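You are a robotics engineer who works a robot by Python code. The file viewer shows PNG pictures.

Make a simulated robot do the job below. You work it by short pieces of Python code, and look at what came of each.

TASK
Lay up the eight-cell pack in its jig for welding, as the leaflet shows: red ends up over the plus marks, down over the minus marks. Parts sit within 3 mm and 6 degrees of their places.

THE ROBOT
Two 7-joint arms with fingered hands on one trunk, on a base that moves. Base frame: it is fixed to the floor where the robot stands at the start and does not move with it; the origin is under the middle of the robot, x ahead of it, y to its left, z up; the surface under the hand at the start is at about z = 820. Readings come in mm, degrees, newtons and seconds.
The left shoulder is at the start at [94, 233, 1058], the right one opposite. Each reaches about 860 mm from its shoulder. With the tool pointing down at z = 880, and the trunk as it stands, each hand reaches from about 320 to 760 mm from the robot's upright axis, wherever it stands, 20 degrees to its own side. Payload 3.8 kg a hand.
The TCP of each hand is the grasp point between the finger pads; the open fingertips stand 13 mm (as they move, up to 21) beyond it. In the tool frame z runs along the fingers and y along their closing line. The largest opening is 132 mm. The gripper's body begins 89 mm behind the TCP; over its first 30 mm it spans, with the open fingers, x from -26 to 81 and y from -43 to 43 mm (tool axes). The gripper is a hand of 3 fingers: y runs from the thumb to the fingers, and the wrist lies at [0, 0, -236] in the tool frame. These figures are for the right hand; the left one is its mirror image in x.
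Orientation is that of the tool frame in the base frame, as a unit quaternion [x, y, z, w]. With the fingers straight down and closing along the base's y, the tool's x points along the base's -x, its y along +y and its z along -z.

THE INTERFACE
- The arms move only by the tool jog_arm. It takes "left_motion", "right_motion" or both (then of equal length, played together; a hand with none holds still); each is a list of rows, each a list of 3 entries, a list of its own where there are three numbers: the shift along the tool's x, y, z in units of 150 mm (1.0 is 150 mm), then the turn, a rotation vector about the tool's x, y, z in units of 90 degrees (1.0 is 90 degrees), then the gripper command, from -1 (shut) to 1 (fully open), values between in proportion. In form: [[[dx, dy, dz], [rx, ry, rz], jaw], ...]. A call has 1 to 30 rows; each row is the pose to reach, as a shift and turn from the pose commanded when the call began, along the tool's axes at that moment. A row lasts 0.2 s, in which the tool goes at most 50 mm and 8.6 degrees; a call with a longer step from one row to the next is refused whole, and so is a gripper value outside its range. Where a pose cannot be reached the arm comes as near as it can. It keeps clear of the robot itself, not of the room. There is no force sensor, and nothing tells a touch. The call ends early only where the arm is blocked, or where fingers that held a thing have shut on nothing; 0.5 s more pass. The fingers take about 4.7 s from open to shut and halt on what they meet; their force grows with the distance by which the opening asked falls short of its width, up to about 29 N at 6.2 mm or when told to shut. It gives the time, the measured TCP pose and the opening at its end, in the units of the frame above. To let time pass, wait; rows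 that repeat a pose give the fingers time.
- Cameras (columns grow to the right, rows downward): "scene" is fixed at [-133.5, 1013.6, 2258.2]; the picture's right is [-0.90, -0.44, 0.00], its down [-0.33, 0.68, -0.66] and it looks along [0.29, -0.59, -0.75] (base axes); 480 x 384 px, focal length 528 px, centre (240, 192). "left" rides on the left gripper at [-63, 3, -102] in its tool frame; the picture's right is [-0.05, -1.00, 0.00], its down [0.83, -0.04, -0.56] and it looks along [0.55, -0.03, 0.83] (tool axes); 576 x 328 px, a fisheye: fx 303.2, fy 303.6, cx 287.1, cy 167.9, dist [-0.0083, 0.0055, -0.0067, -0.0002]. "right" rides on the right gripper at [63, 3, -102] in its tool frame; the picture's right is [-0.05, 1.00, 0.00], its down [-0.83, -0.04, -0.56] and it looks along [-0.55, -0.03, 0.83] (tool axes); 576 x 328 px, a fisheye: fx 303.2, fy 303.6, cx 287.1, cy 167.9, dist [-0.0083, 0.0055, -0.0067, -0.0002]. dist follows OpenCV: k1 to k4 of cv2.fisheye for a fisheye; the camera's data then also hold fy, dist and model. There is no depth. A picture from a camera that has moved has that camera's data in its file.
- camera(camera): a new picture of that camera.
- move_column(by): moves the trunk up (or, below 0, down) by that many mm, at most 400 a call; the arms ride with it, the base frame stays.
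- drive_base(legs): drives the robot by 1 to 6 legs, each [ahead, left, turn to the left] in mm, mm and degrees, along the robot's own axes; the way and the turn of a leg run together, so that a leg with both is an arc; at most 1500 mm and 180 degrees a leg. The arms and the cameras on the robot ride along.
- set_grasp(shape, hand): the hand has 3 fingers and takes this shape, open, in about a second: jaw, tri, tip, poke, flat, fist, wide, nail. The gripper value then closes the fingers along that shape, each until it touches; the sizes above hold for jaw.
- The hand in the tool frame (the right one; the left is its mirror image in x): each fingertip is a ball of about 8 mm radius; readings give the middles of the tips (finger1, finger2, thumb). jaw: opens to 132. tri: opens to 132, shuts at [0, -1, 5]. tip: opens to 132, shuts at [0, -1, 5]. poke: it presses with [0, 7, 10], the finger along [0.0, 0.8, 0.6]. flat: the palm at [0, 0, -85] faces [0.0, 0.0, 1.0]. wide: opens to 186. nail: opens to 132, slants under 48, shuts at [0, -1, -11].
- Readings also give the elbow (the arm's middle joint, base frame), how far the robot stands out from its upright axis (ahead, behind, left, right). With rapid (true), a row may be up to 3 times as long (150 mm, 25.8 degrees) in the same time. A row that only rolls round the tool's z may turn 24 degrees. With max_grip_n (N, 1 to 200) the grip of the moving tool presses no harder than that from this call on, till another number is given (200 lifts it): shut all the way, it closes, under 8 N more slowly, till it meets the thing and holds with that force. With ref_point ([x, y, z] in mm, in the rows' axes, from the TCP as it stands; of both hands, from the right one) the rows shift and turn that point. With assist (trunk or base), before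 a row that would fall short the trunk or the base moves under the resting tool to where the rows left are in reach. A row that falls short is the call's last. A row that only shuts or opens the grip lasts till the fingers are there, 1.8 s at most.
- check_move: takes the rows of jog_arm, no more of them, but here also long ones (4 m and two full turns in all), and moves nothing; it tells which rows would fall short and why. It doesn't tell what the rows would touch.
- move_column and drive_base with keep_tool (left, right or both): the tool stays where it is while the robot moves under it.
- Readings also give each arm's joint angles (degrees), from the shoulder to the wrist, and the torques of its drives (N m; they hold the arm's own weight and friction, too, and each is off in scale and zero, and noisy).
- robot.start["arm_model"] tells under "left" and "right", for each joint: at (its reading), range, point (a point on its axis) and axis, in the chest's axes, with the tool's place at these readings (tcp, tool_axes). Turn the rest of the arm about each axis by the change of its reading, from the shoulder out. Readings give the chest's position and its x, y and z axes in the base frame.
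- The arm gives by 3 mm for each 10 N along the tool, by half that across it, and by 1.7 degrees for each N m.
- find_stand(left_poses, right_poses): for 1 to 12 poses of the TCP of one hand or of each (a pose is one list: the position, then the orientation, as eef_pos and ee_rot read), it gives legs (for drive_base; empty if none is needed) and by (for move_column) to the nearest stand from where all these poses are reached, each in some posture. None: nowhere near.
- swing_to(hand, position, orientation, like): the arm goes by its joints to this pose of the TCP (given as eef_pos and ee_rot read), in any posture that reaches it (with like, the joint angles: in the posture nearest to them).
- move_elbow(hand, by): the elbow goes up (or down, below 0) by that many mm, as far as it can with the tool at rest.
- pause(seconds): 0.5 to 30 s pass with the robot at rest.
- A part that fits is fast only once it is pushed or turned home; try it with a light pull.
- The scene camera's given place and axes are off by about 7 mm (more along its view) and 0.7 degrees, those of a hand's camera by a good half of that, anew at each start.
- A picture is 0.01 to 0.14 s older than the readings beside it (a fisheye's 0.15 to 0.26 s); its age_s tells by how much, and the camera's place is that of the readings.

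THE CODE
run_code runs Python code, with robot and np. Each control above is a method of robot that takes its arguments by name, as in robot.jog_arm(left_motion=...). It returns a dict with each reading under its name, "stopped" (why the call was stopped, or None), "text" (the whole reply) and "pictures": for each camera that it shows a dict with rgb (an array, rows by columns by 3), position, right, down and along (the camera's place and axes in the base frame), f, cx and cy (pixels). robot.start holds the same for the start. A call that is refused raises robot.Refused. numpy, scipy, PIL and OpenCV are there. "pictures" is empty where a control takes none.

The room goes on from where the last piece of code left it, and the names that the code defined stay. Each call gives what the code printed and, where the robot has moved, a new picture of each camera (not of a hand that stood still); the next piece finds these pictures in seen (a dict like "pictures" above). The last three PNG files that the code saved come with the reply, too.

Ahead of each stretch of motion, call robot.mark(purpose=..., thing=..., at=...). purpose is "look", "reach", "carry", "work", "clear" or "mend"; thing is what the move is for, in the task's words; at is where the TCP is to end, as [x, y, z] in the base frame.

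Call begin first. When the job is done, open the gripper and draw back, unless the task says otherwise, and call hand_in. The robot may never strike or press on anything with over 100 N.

Request:
begin()

```text
The code runs in /workdir/runs/start0.
t: 0.0
left_eef_pos: [347.4, 268.2, 1081.9]
left_ee_rot: [-0.001, 1.0, 0.0, -0.001]
left_grip_width: 131.8
left_shape: jaw
left_fingertips: [[-11.9, 74.3, 5.2], [12.2, 74.1, 6.0], [0.0, -75.3, 4.0]]
left_joint angles: [133.7, 93.6, -55.9, 119.1, -49.9, 115.2, -21.9]
left_joint torques: [7.89, -0.2, 4.79, -2.99, -0.06, 0.0, 0.03]
left_elbow: [229.7, 500.1, 1176.6]
right_eef_pos: [302.7, -31.0, 1066.7]
right_ee_rot: [0.0, 1.0, 0.0, 0.0]
right_grip_width: 132.1
right_shape: jaw
right_fingertips: [[12.1, 74.2, 5.0], [-11.6, 73.6, 4.9], [-0.2, -74.9, 4.2]]
right_joint angles: [131.9, 41.9, -42.7, 115.7, 124.1, -114.2, 25.7]
right_joint torques: [11.61, 3.31, 4.89, -2.51, -0.02, -0.05, 0.01]
right_elbow: [395.1, -280.4, 1167.0]
trunk travel left (down, up): [-347.0, 134.0]
robot x, y, heading: [0.7, -1.7, 0.1]
stands out: [470.0, 280.0, 571.0, 350.0]
chest position: [46.9, 0.0, 1045.6]
chest axes: [[0.872, 0.0, -0.4895], [0.0, 1.0, 0.0], [0.4895, 0.0, 0.872]]
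at 0 s; pictures: scene, right, left
```

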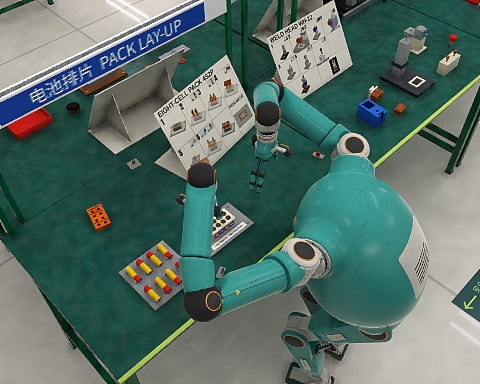

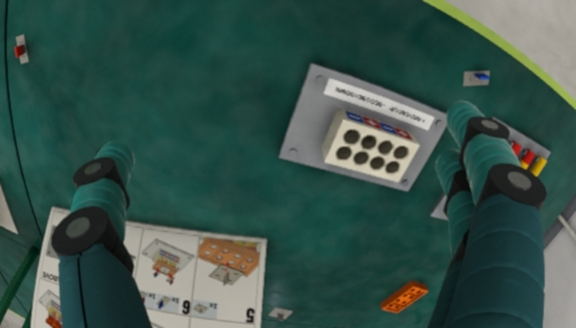

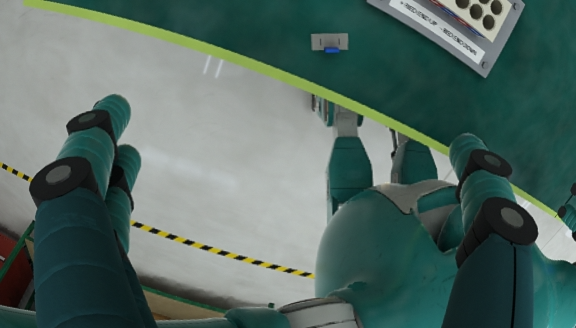

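```python
from PIL import Image
import cv2, os
S=robot.start
print(S.keys())
for k,p in S['pictures'].items():
    print(k,{a:(b if a!='rgb' else b.shape) for a,b in p.items()})
def up(rgb,name,box=None,s=4,rot=0):
    im=Image.fromarray(rgb)
    if box: im=im.crop(box)
    im=im.resize((int(im.width*s),int(im.height*s)),Image.BICUBIC)
    if rot: im=im.rotate(rot,expand=True)
    im.save(name)
up(S['pictures']['scene']['rgb'],'a.png',None,3)
up(S['pictures']['scene']['rgb'],'b.png',(145,45,275,185),8)
up(S['pictures']['right']['rgb'],'c.png',None,3,180)
print(S['arm_model'])
```

```text
dict_keys(['stopped', 'text', 't', 'left_eef_pos', 'left_ee_rot', 'left_grip_width', 'left_shape', 'left_fingertips', 'left_joint angles', 'left_joint torques', 'left_elbow', 'right_eef_pos', 'right_ee_rot', 'right_grip_width', 'right_shape', 'right_fingertips', 'right_joint angles', 'right_joint torques', 'right_elbow', 'trunk travel left (down, up)', 'robot x, y, heading', 'stands out', 'chest position', 'chest axes', 'pictures', 'arm_model'])
scene {'position': array([-133.5, 1013.6, 2258.2]), 'right': array([-0.8993, -0.4373,  0.    ]), 'down': array([-0.3288,  0.6761, -0.6593]), 'along': array([ 0.2883, -0.593 , -0.7518]), 'f': 527.5, 'cx': 240.0, 'cy': 192.0, 'age_s': 0.018, 'rgb': (384, 480, 3)}
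right {'position': array([ 239.3,  -26.5, 1169.6]), 'right': array([0.051 , 0.9987, 0.    ]), 'down': array([ 0.8305, -0.0424,  0.5554]), 'along': array([ 0.5546, -0.0283, -0.8316]), 'f': 303.2, 'cx': 287.1, 'cy': 167.9, 'fy': 303.6, 'dist': array([-0.0083,  0.0055, -0.0067, -0.0002]), 'model': 'fisheye', 'age_s': 0.184, 'rgb': (328, 576, 3)}
left {'position': array([ 410.1,  272. , 1184. ]), 'right': array([ 5.350e-02, -9.986e-01, -2.000e-04]), 'down': array([-0.8311, -0.0446,  0.5544]), 'along': array([-0.5536, -0.0294, -0.8322]), 'f': 303.2, 'cx': 287.1, 'cy': 167.9, 'fy': 303.6, 'dist': array([-0.0083,  0.0055, -0.0067, -0.0002]), 'model': 'fisheye', 'age_s': 0.178, 'rgb': (328, 576, 3)}
{'left': {'at': [133.67, 93.56, -55.85, 119.07, -49.88, 115.16, -21.94], 'range': [[-66.0, 170.0], [-23.0, 147.0], [-147.0, 147.0], [2.0, 144.0], [-164.0, 164.0], [-115.0, 115.0], [-172.0, 172.0]], 'point': [[20.0, 173.9, 0.0], [34.8, 232.7, 32.9], [51.2, 317.9, 75.8], [95.5, 502.6, 201.1], [110.9, 438.7, 276.1], [128.5, 269.0, 384.8], [155.5, 268.9, 336.9]], 'axis': [[0.0, -0.9553, -0.2955], [-0.6905, -0.2138, 0.6911], [-0.1705, -0.8804, -0.4426], [0.966, -0.0608, -0.2512], [-0.087, 0.8389, -0.5373], [0.8086, 0.3745, 0.4538], [-0.4897, 0.0008, 0.8719]], 'slides': [False, False, False, False, False, False, False], 'tcp': [244.3, 268.8, 178.8], 'tool_axes': [[-0.8719, -0.0009, -0.4897], [-0.0004, 1.0, -0.0012], [0.4897, -0.0008, -0.8719]]}, 'right': {'at': [131.91, 41.91, -42.7, 115.71, 124.09, -114.24, 25.67], 'range': [[-66.0, 170.0], [-23.0, 147.0], [-147.0, 147.0], [2.0, 144.0], [-164.0, 164.0], [-115.0, 115.0], [-172.0, 172.0]], 'point': [[20.0, -173.9, 0.0], [35.2, -232.9, 32.5], [100.6, -254.2, 100.5], [244.8, -280.0, 274.6], [207.3, -197.3, 315.8], [97.0, -31.0, 349.1], [123.9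, -31.0, 301.1]], 'axis': [[0.0, -0.9553, 0.2955], [0.668, -0.2199, -0.711], [0.676, -0.2203, 0.7032], [-0.6817, -0.5493, 0.4833], [-0.5454, 0.8218, 0.1647], [0.7859, 0.4331, 0.4413], [0.4895, 0.0001, -0.872]], 'slides': [False, False, False, False, False, False, False], 'tcp': [212.7, -31.0, 143.0], 'tool_axes': [[-0.872, 0.0001, -0.4895], [0.0, 1.0, 0.0001], [0.4895, 0.0001, -0.872]]}}
at 0 s; pictures: a.png, b.png, c.png
```

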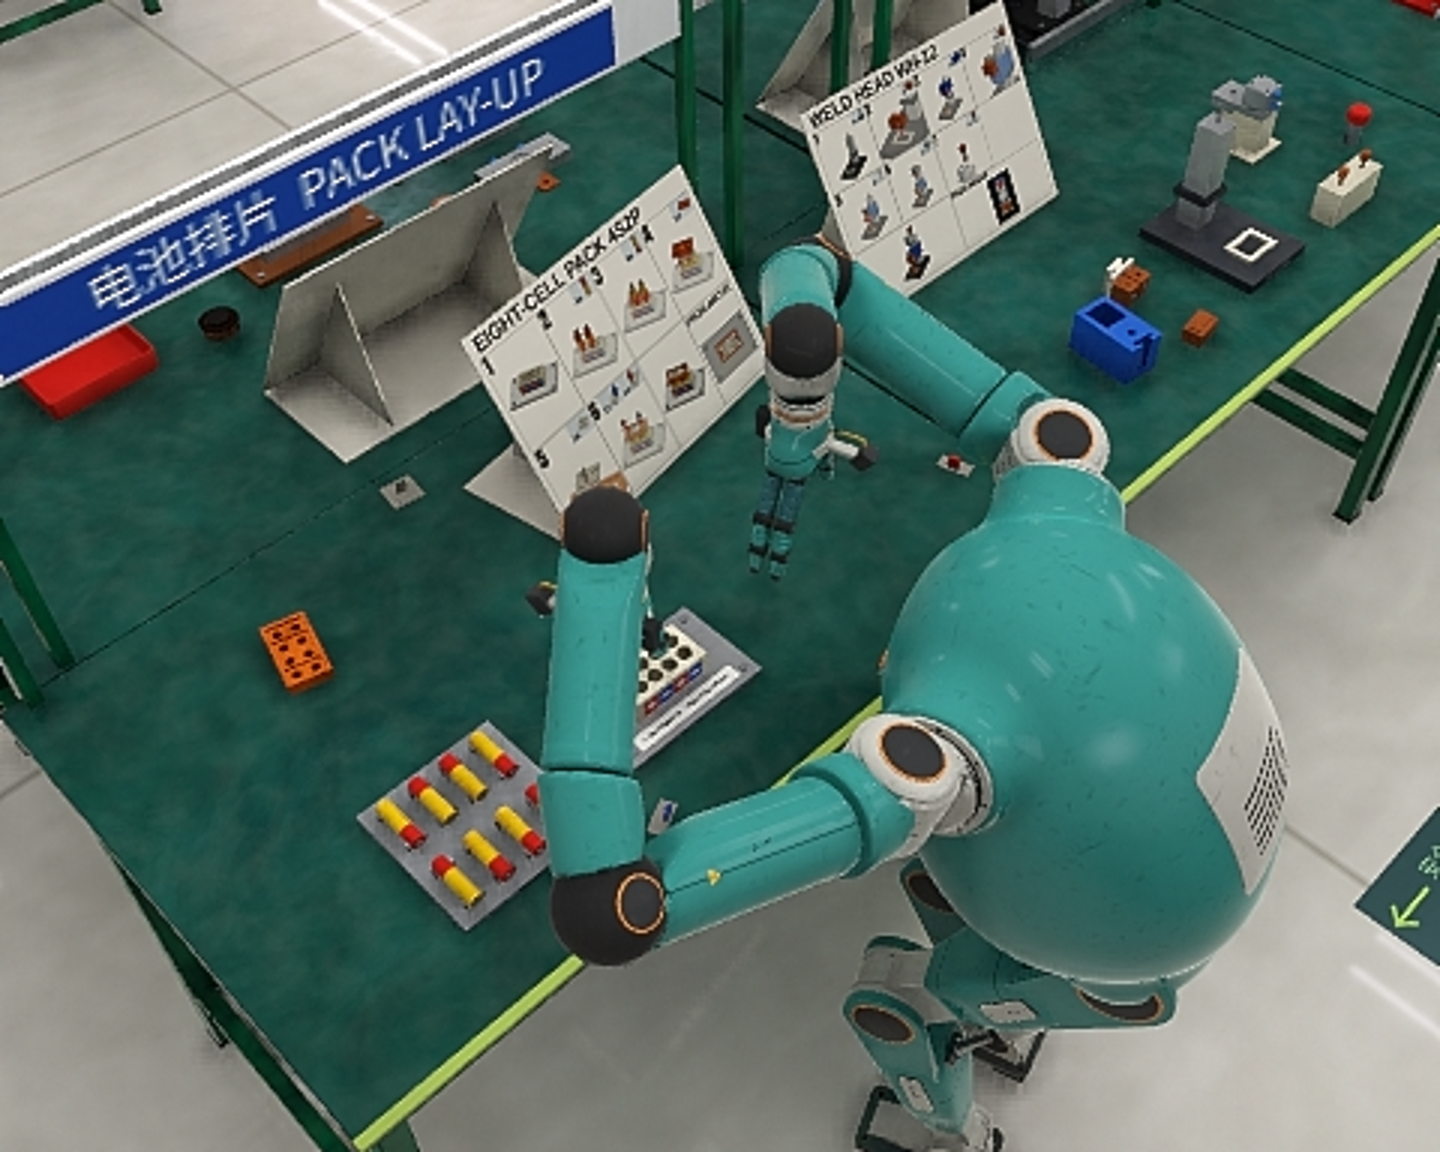

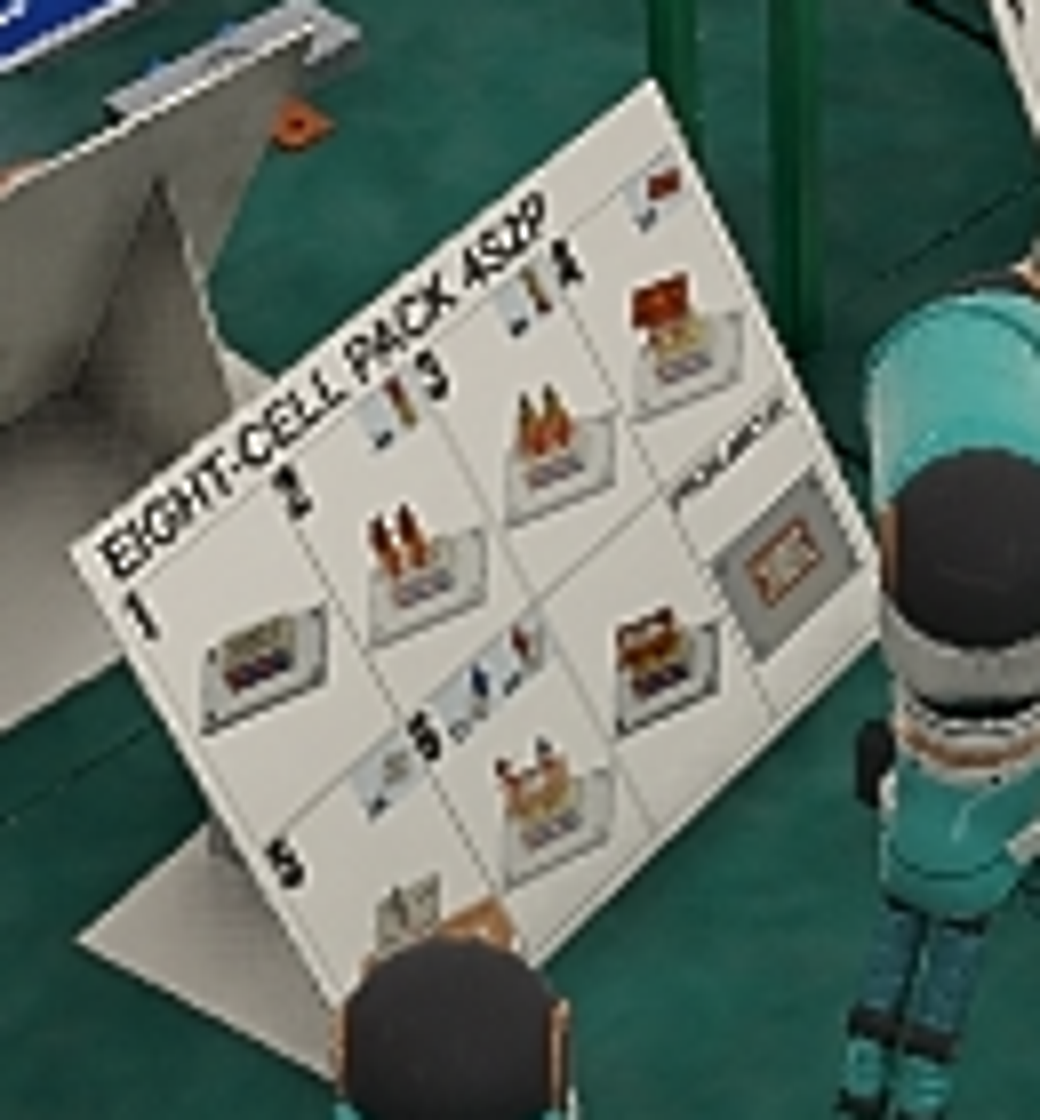

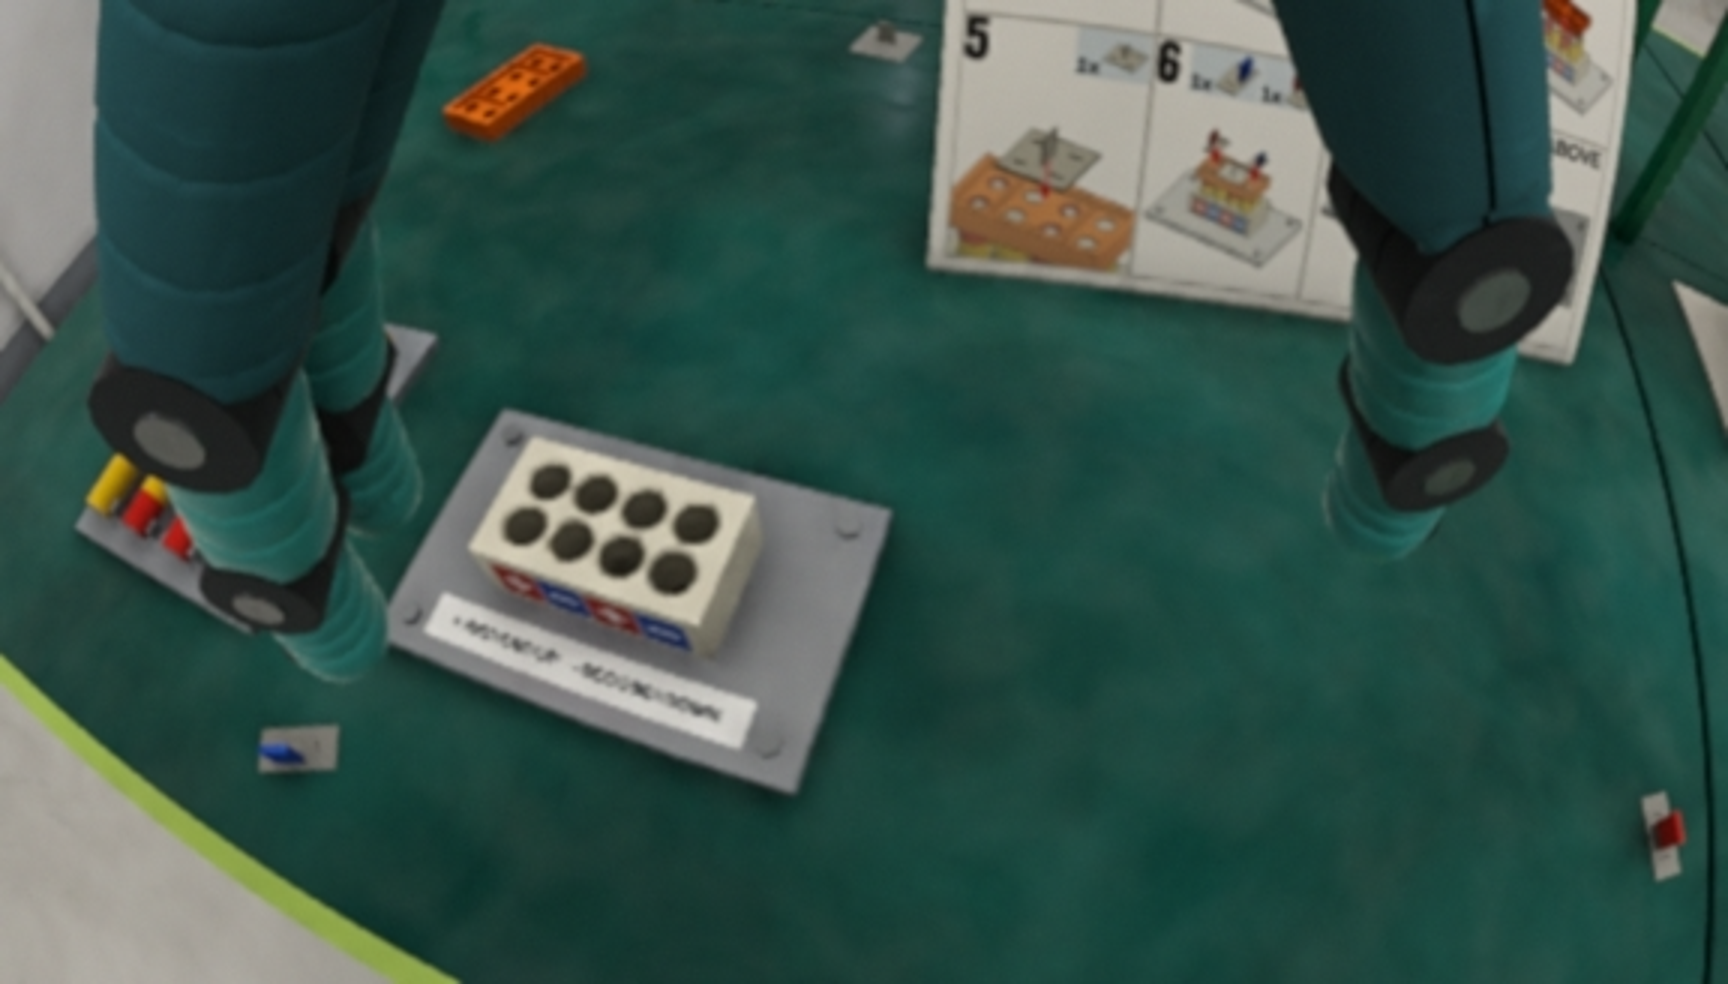

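```python
from scipy.spatial.transform import Rotation as Rot, Slerp
from PIL import ImageDraw
def camR(p): return np.array([p['right'],p['down'],p['along']]).T
def proj(p,X):
    X=np.asarray(X,float); c=(X-p['position'])@camR(p)
    if p.get('model')=='fisheye':
        r=np.hypot(c[...,0],c[...,1]); th=np.arctan2(r,c[...,2]); k=p['dist']
        td=th*(1+k[0]*th**2+k[1]*th**4+k[2]*th**6+k[3]*th**8)
        s=td/np.maximum(r,1e-9)
        return np.stack([p['f']*c[...,0]*s+p['cx'],p['fy']*c[...,1]*s+p['cy']],-1)
    return np.stack([p['f']*c[...,0]/c[...,2]+p['cx'],p['f']*c[...,1]/c[...,2]+p['cy']],-1)
def ray(p,u,v):
    if p.get('model')=='fisheye':
        x=(u-p['cx'])/p['f']; y=(v-p['cy'])/p['fy']; td=np.hypot(x,y); th=td; k=p['dist']
        for _ in range(20): th=td/(1+k[0]*th**2+k[1]*th**4+k[2]*th**6+k[3]*th**8)
        d=np.array([x/max(td,1e-9)*np.sin(th),y/max(td,1e-9)*np.sin(th),np.cos(th)])
    else:
        d=np.array([(u-p['cx'])/p['f'],(v-p['cy'])/p['f'],1]); d/=np.linalg.norm(d)
    return camR(p)@d
def hit(p,u,v,z):
    d=ray(p,u,v); return p['position']+d*(z-p['position'][2])/d[2]
def tri(obs):
    A=np.zeros((3,3));b=np.zeros(3)
    for p,u,v in obs:
        d=ray(p,u,v);M=np.eye(3)-np.outer(d,d);A+=M;b+=M@p['position']
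    X=np.linalg.solve(A,b)
    return X,[np.round(proj(p,X)-[u,v],1) for p,u,v in obs]
def ortho(p,xr,yr,z,name,s=3,grid=20):
    # top view: image up = +x, image left = +y
    xs=np.arange(xr[1],xr[0],-1/s); ys=np.arange(yr[1],yr[0],-1/s)
    X,Y=np.meshgrid(xs,ys,indexing='ij')
    uv=proj(p,np.stack([X,Y,np.full_like(X,z)],-1)).astype(np.float32)
    im=cv2.remap(p['rgb'],uv[...,0],uv[...,1],cv2.INTER_CUBIC)
    I=Image.fromarray(im); d=ImageDraw.Draw(I,'RGBA')
    if grid:
        for x in range(int(np.ceil(xr[0]/grid))*grid,int(xr[1]),grid):
            d.line([(0,(xr[1]-x)*s),(I.width,(xr[1]-x)*s)],fill=(255,255,255,45)); d.text((2,(xr[1]-x)*s),str(x),fill=(255,255,0))
        for y in range(int(np.ceil(yr[0]/grid))*grid,int(yr[1]),grid):
            d.line([((yr[1]-y)*s,0),((yr[1]-y)*s,I.height)],fill=(255,255,255,45)); d.text(((yr[1]-y)*s+2,2),str(y),fill=(255,255,0))
    if name: I.save(name)
    return im
P0=S['pictures']
ortho(P0['scene'],(150,850),(-400,750),820,'a.png',1.3,50)
ortho(P0['right'],(150,850),(-400,750),820,'b.png',1.3,50)
ortho(P0['left'],(150,500),(-50,450),820,'c.png',3,50)
```

```text
at 0 s; pictures: a.png, b.png, c.png
```

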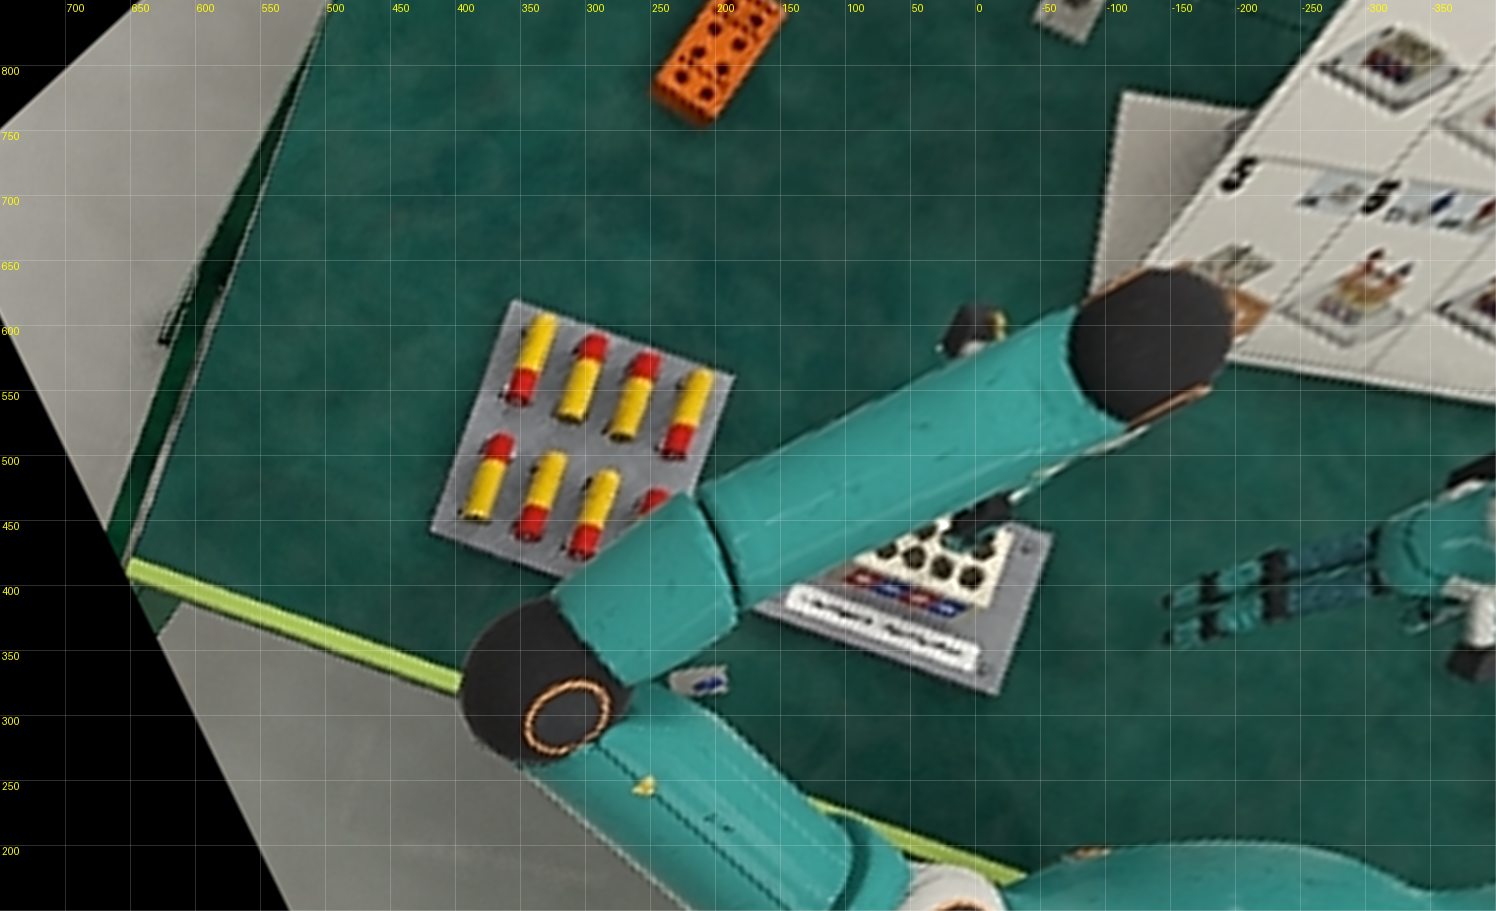

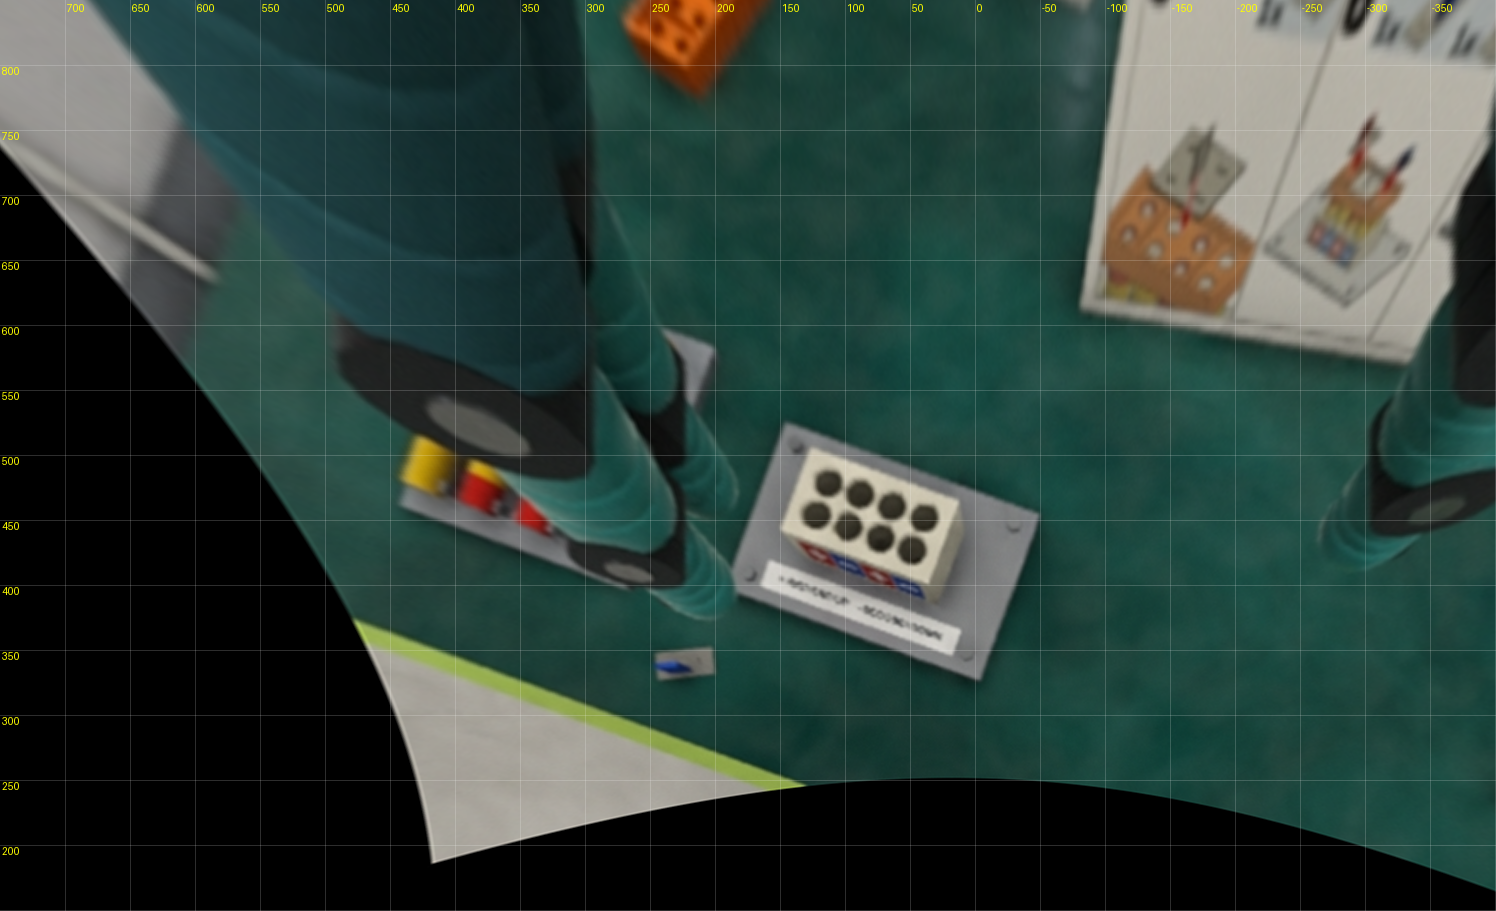

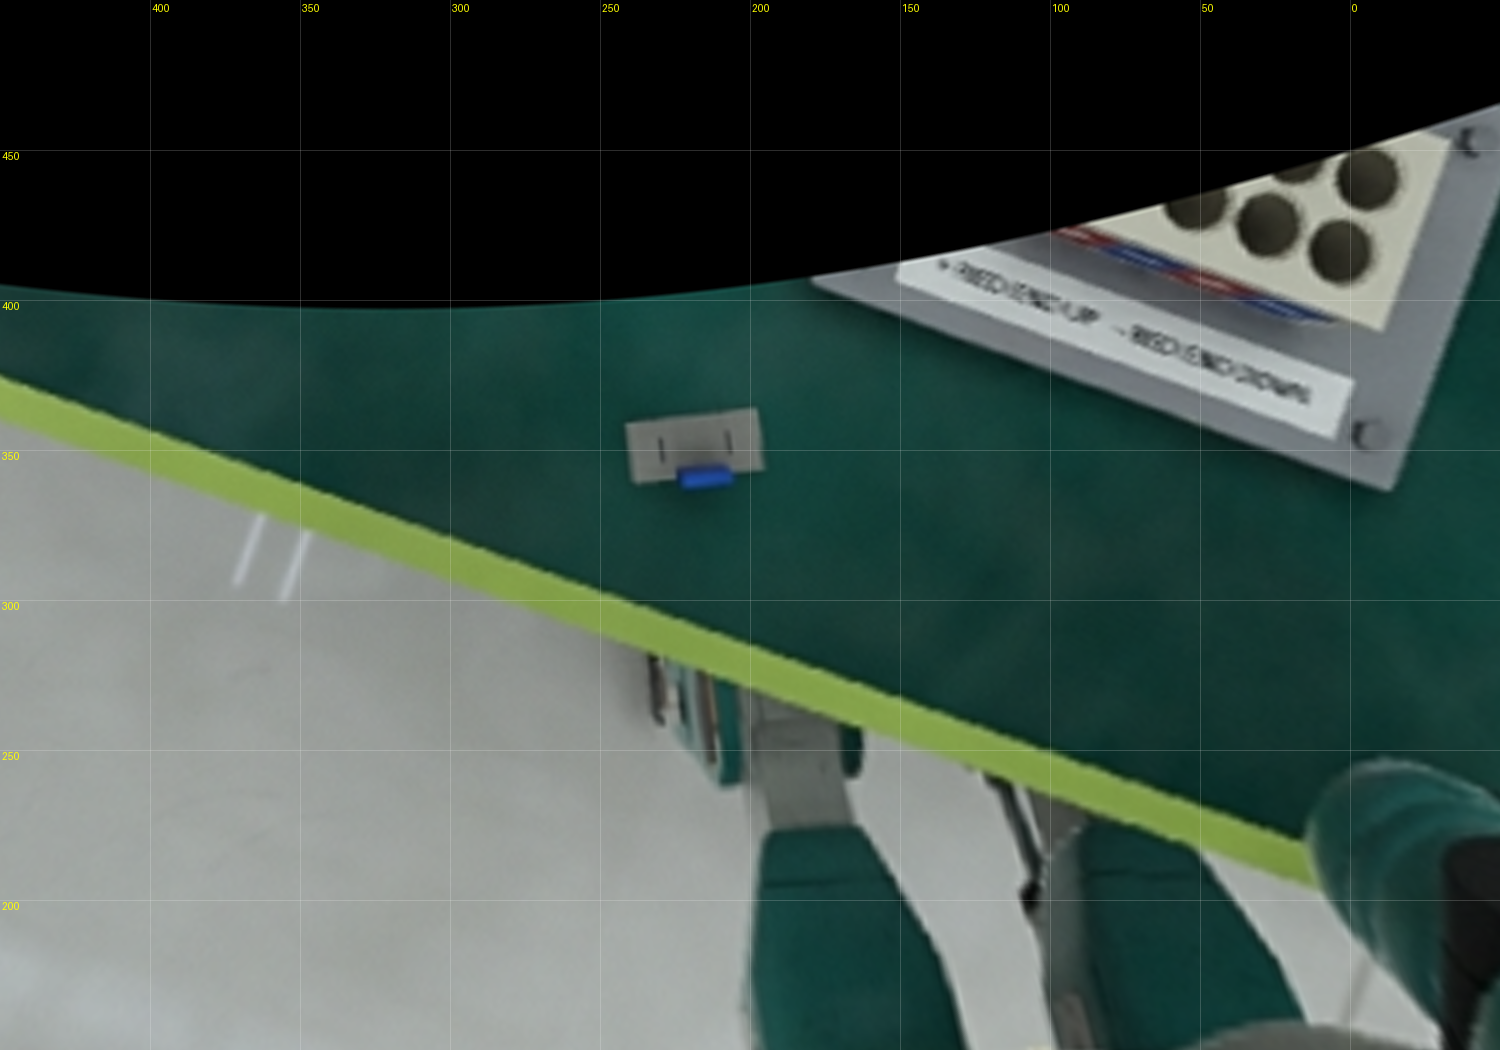

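```python
ortho(P0['scene'],(-100,1100),(-900,750),820,'a.png',0.9,100)
# rectify leaflet from scene
sc=P0['scene']['rgb']
src=np.float32([[145+70/8,45+545/8],[145+653/8,45+78/8],[145+920/8,45+605/8],[145+392/8,45+1085/8]])-0.5
dst=np.float32([[0,0],[1400,0],[1400,1000],[0,1000]])
H=cv2.getPerspectiveTransform(src,dst)
Image.fromarray(cv2.warpPerspective(sc,H,(1400,1000),flags=cv2.INTER_CUBIC)).save('b.png')
up(P0['right']['rgb'],'c.png',(20,190,300,328),6,180)
print(hit(P0['right'],21,50,820),hit(P0['scene'],318,155,820))
```

```text
[ 238.84547265 -428.11877209  820.        ] [ 230.12041308 -423.64243759  820.        ]
at 0 s; pictures: a.png, b.png, c.png
```

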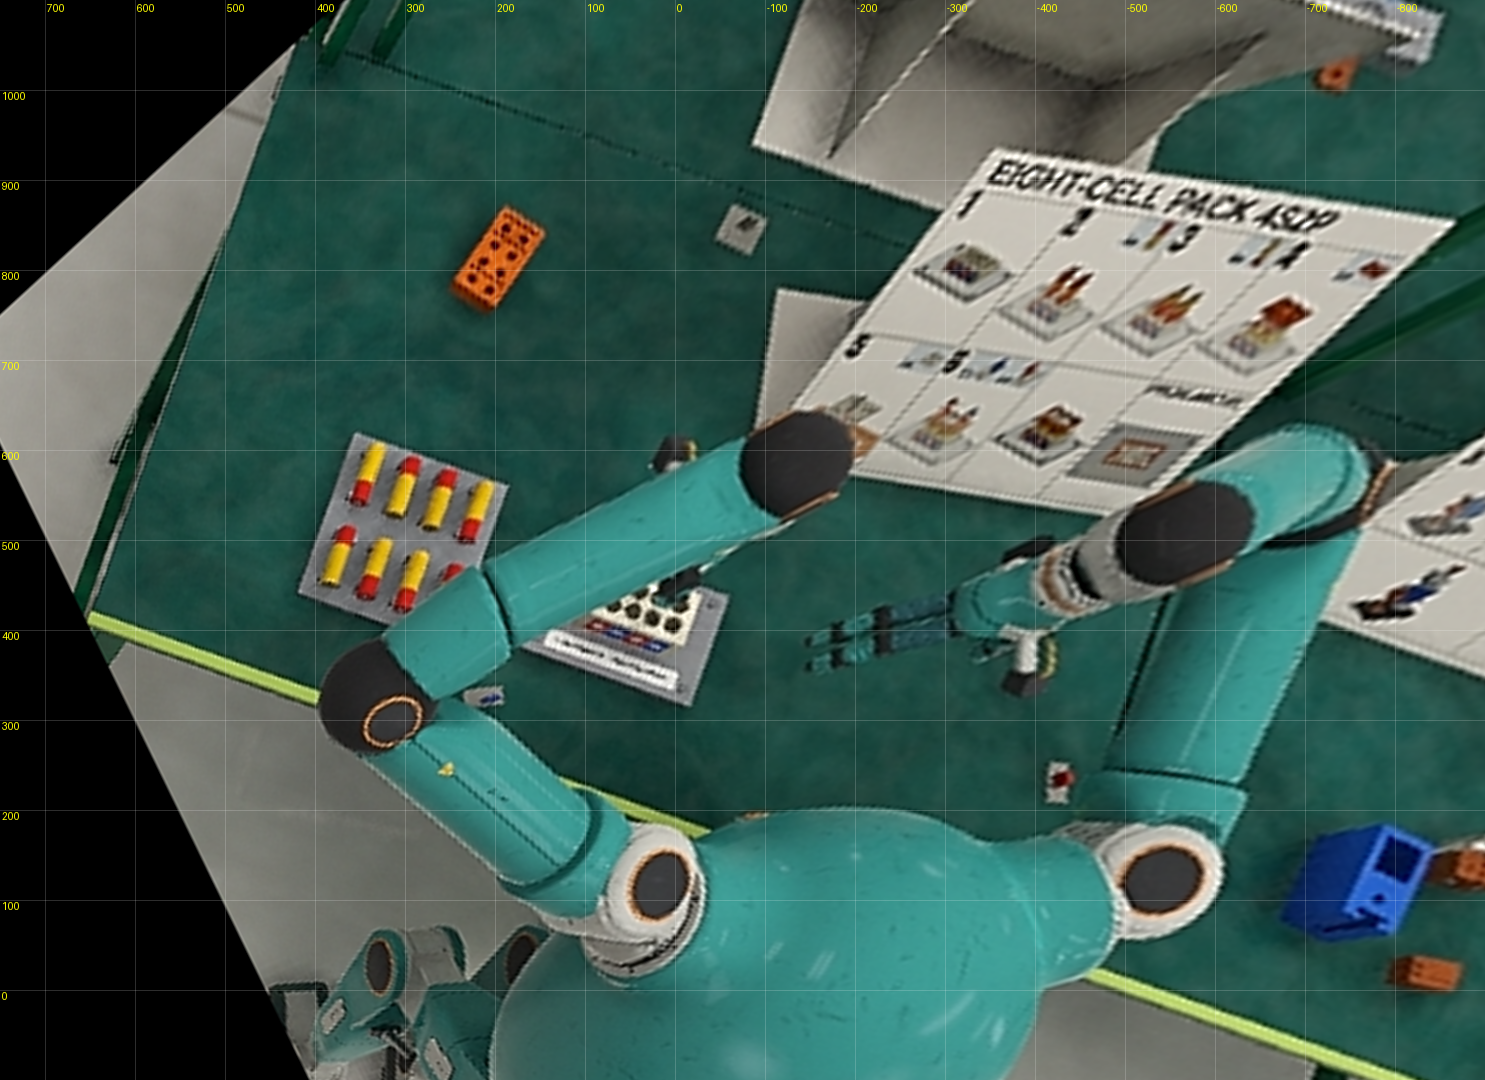

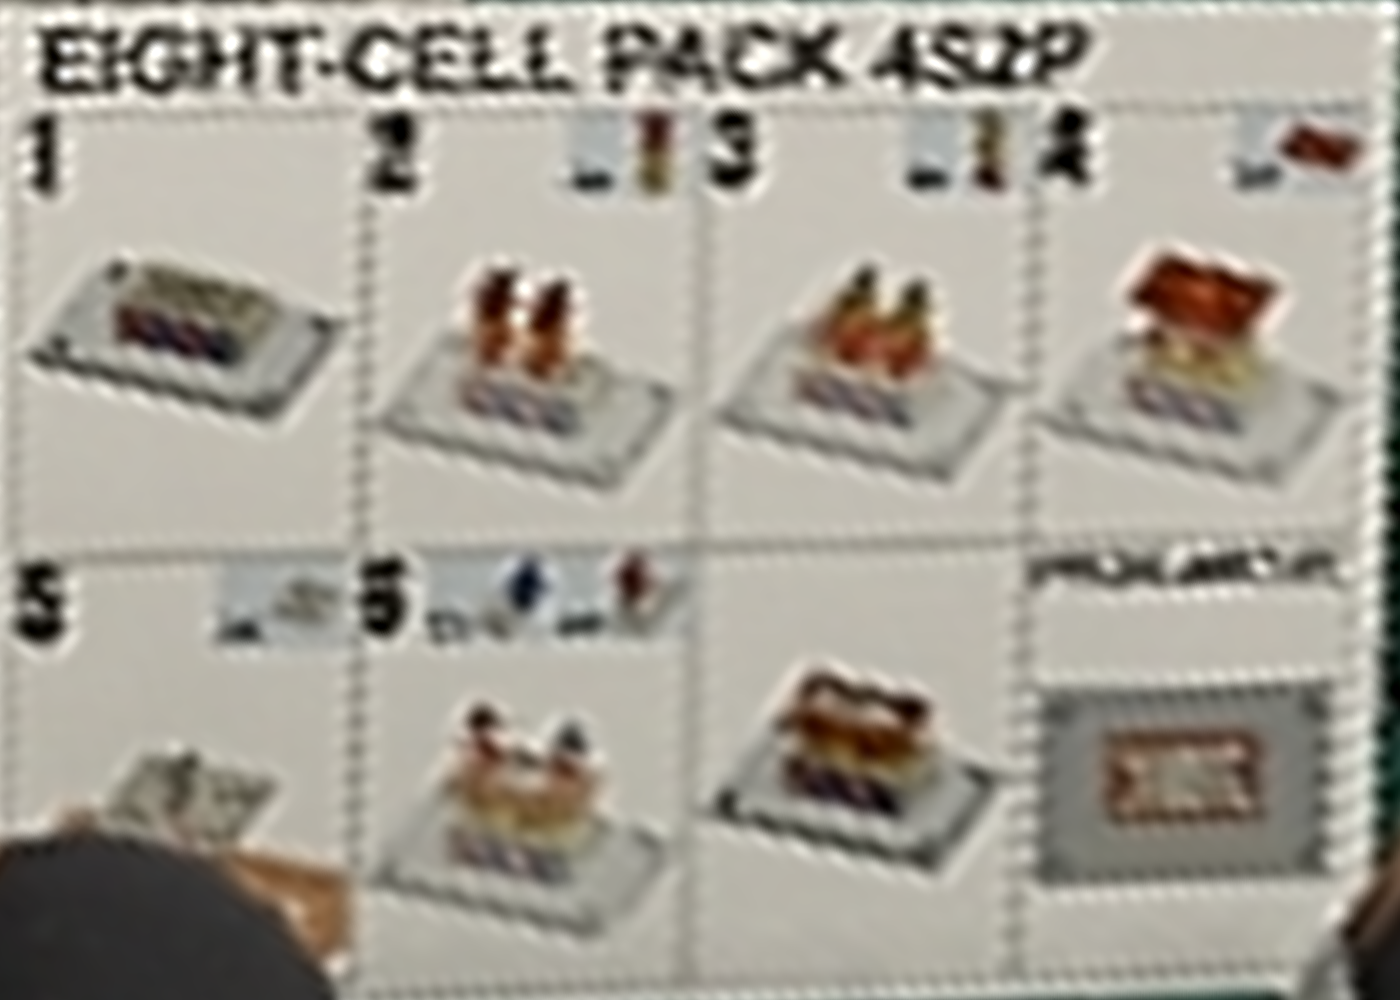

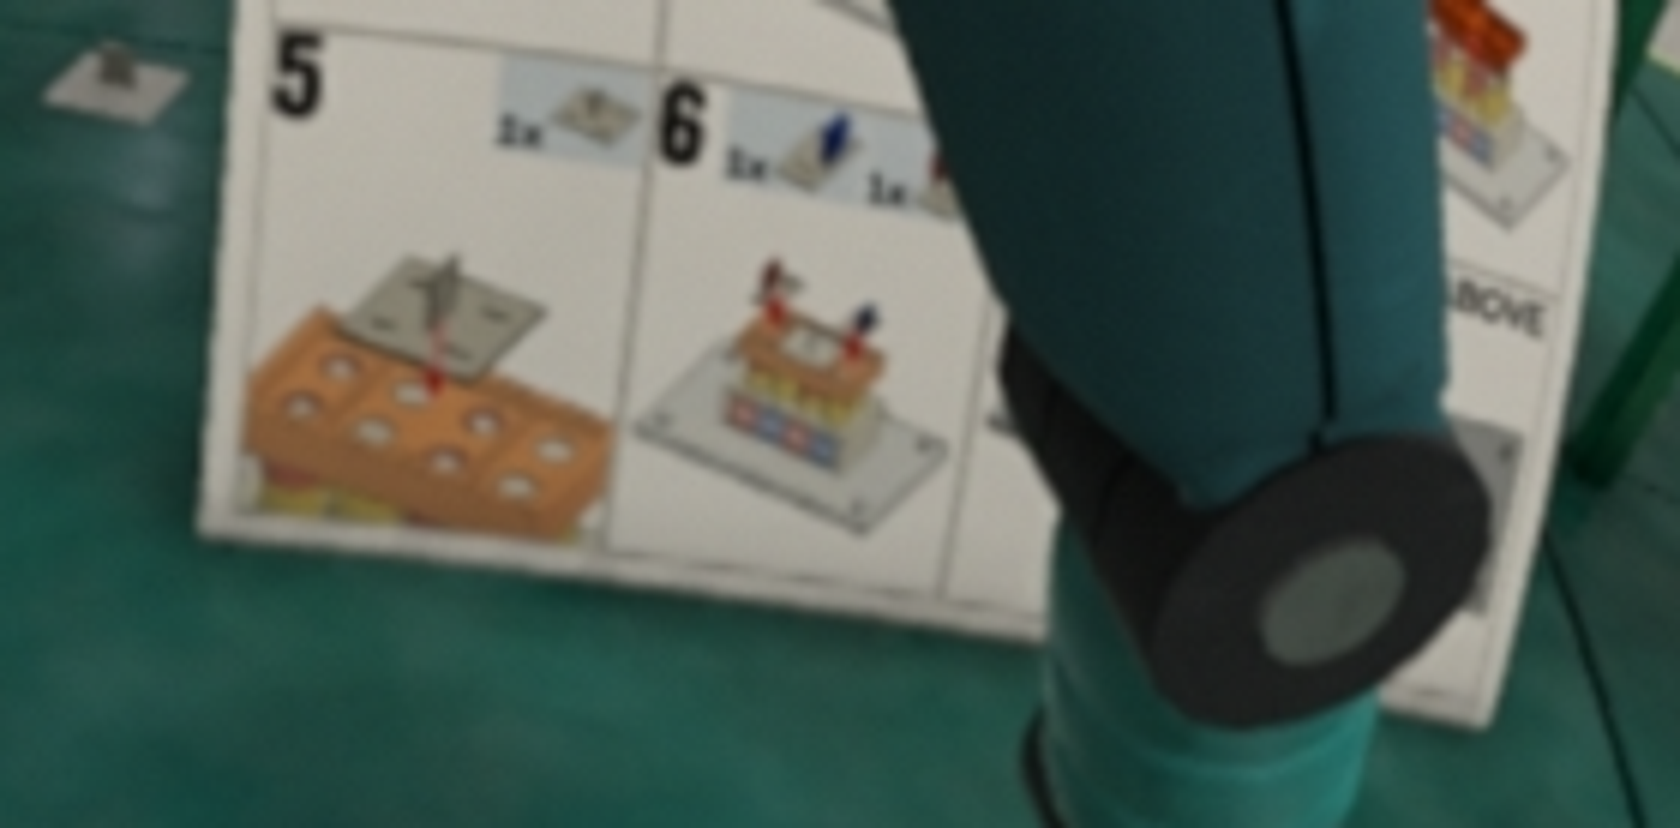

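```python
def zoom(p,box,s,name,g=10):
    rgb=p['rgb'] if isinstance(p,dict) else p
    x0,y0,x1,y1=box
    M=np.float32([[s,0,-x0*s],[0,s,-y0*s]])   # pixel centre u -> (u-x0)*s
    im=cv2.warpAffine(rgb,M,(int((x1-x0)*s),int((y1-y0)*s)),flags=cv2.INTER_CUBIC)
    I=Image.fromarray(im); d=ImageDraw.Draw(I,'RGBA')
    if g:
        for u in range(int(np.ceil(x0/g))*g,x1,g):
            d.line([((u-x0)*s,0),((u-x0)*s,I.height)],fill=(255,255,255,35)); d.text(((u-x0)*s+2,2),str(u),fill=(255,255,0))
        for v in range(int(np.ceil(y0/g))*g,y1,g):
            d.line([(0,(v-y0)*s),(I.width,(v-y0)*s)],fill=(255,255,255,35)); d.text((2,(v-y0)*s),str(v),fill=(255,255,0))
    if name: I.save(name)
    return I
zoom(P0['right'],(270,55,460,200),8,'a.png')
zoom(P0['left'],(360,0,535,90),8,'b.png')
zoom(P0['scene'],(110,230,200,315),14,'c.png')
```

```text
at 0 s; pictures: a.png, b.png, c.png
```

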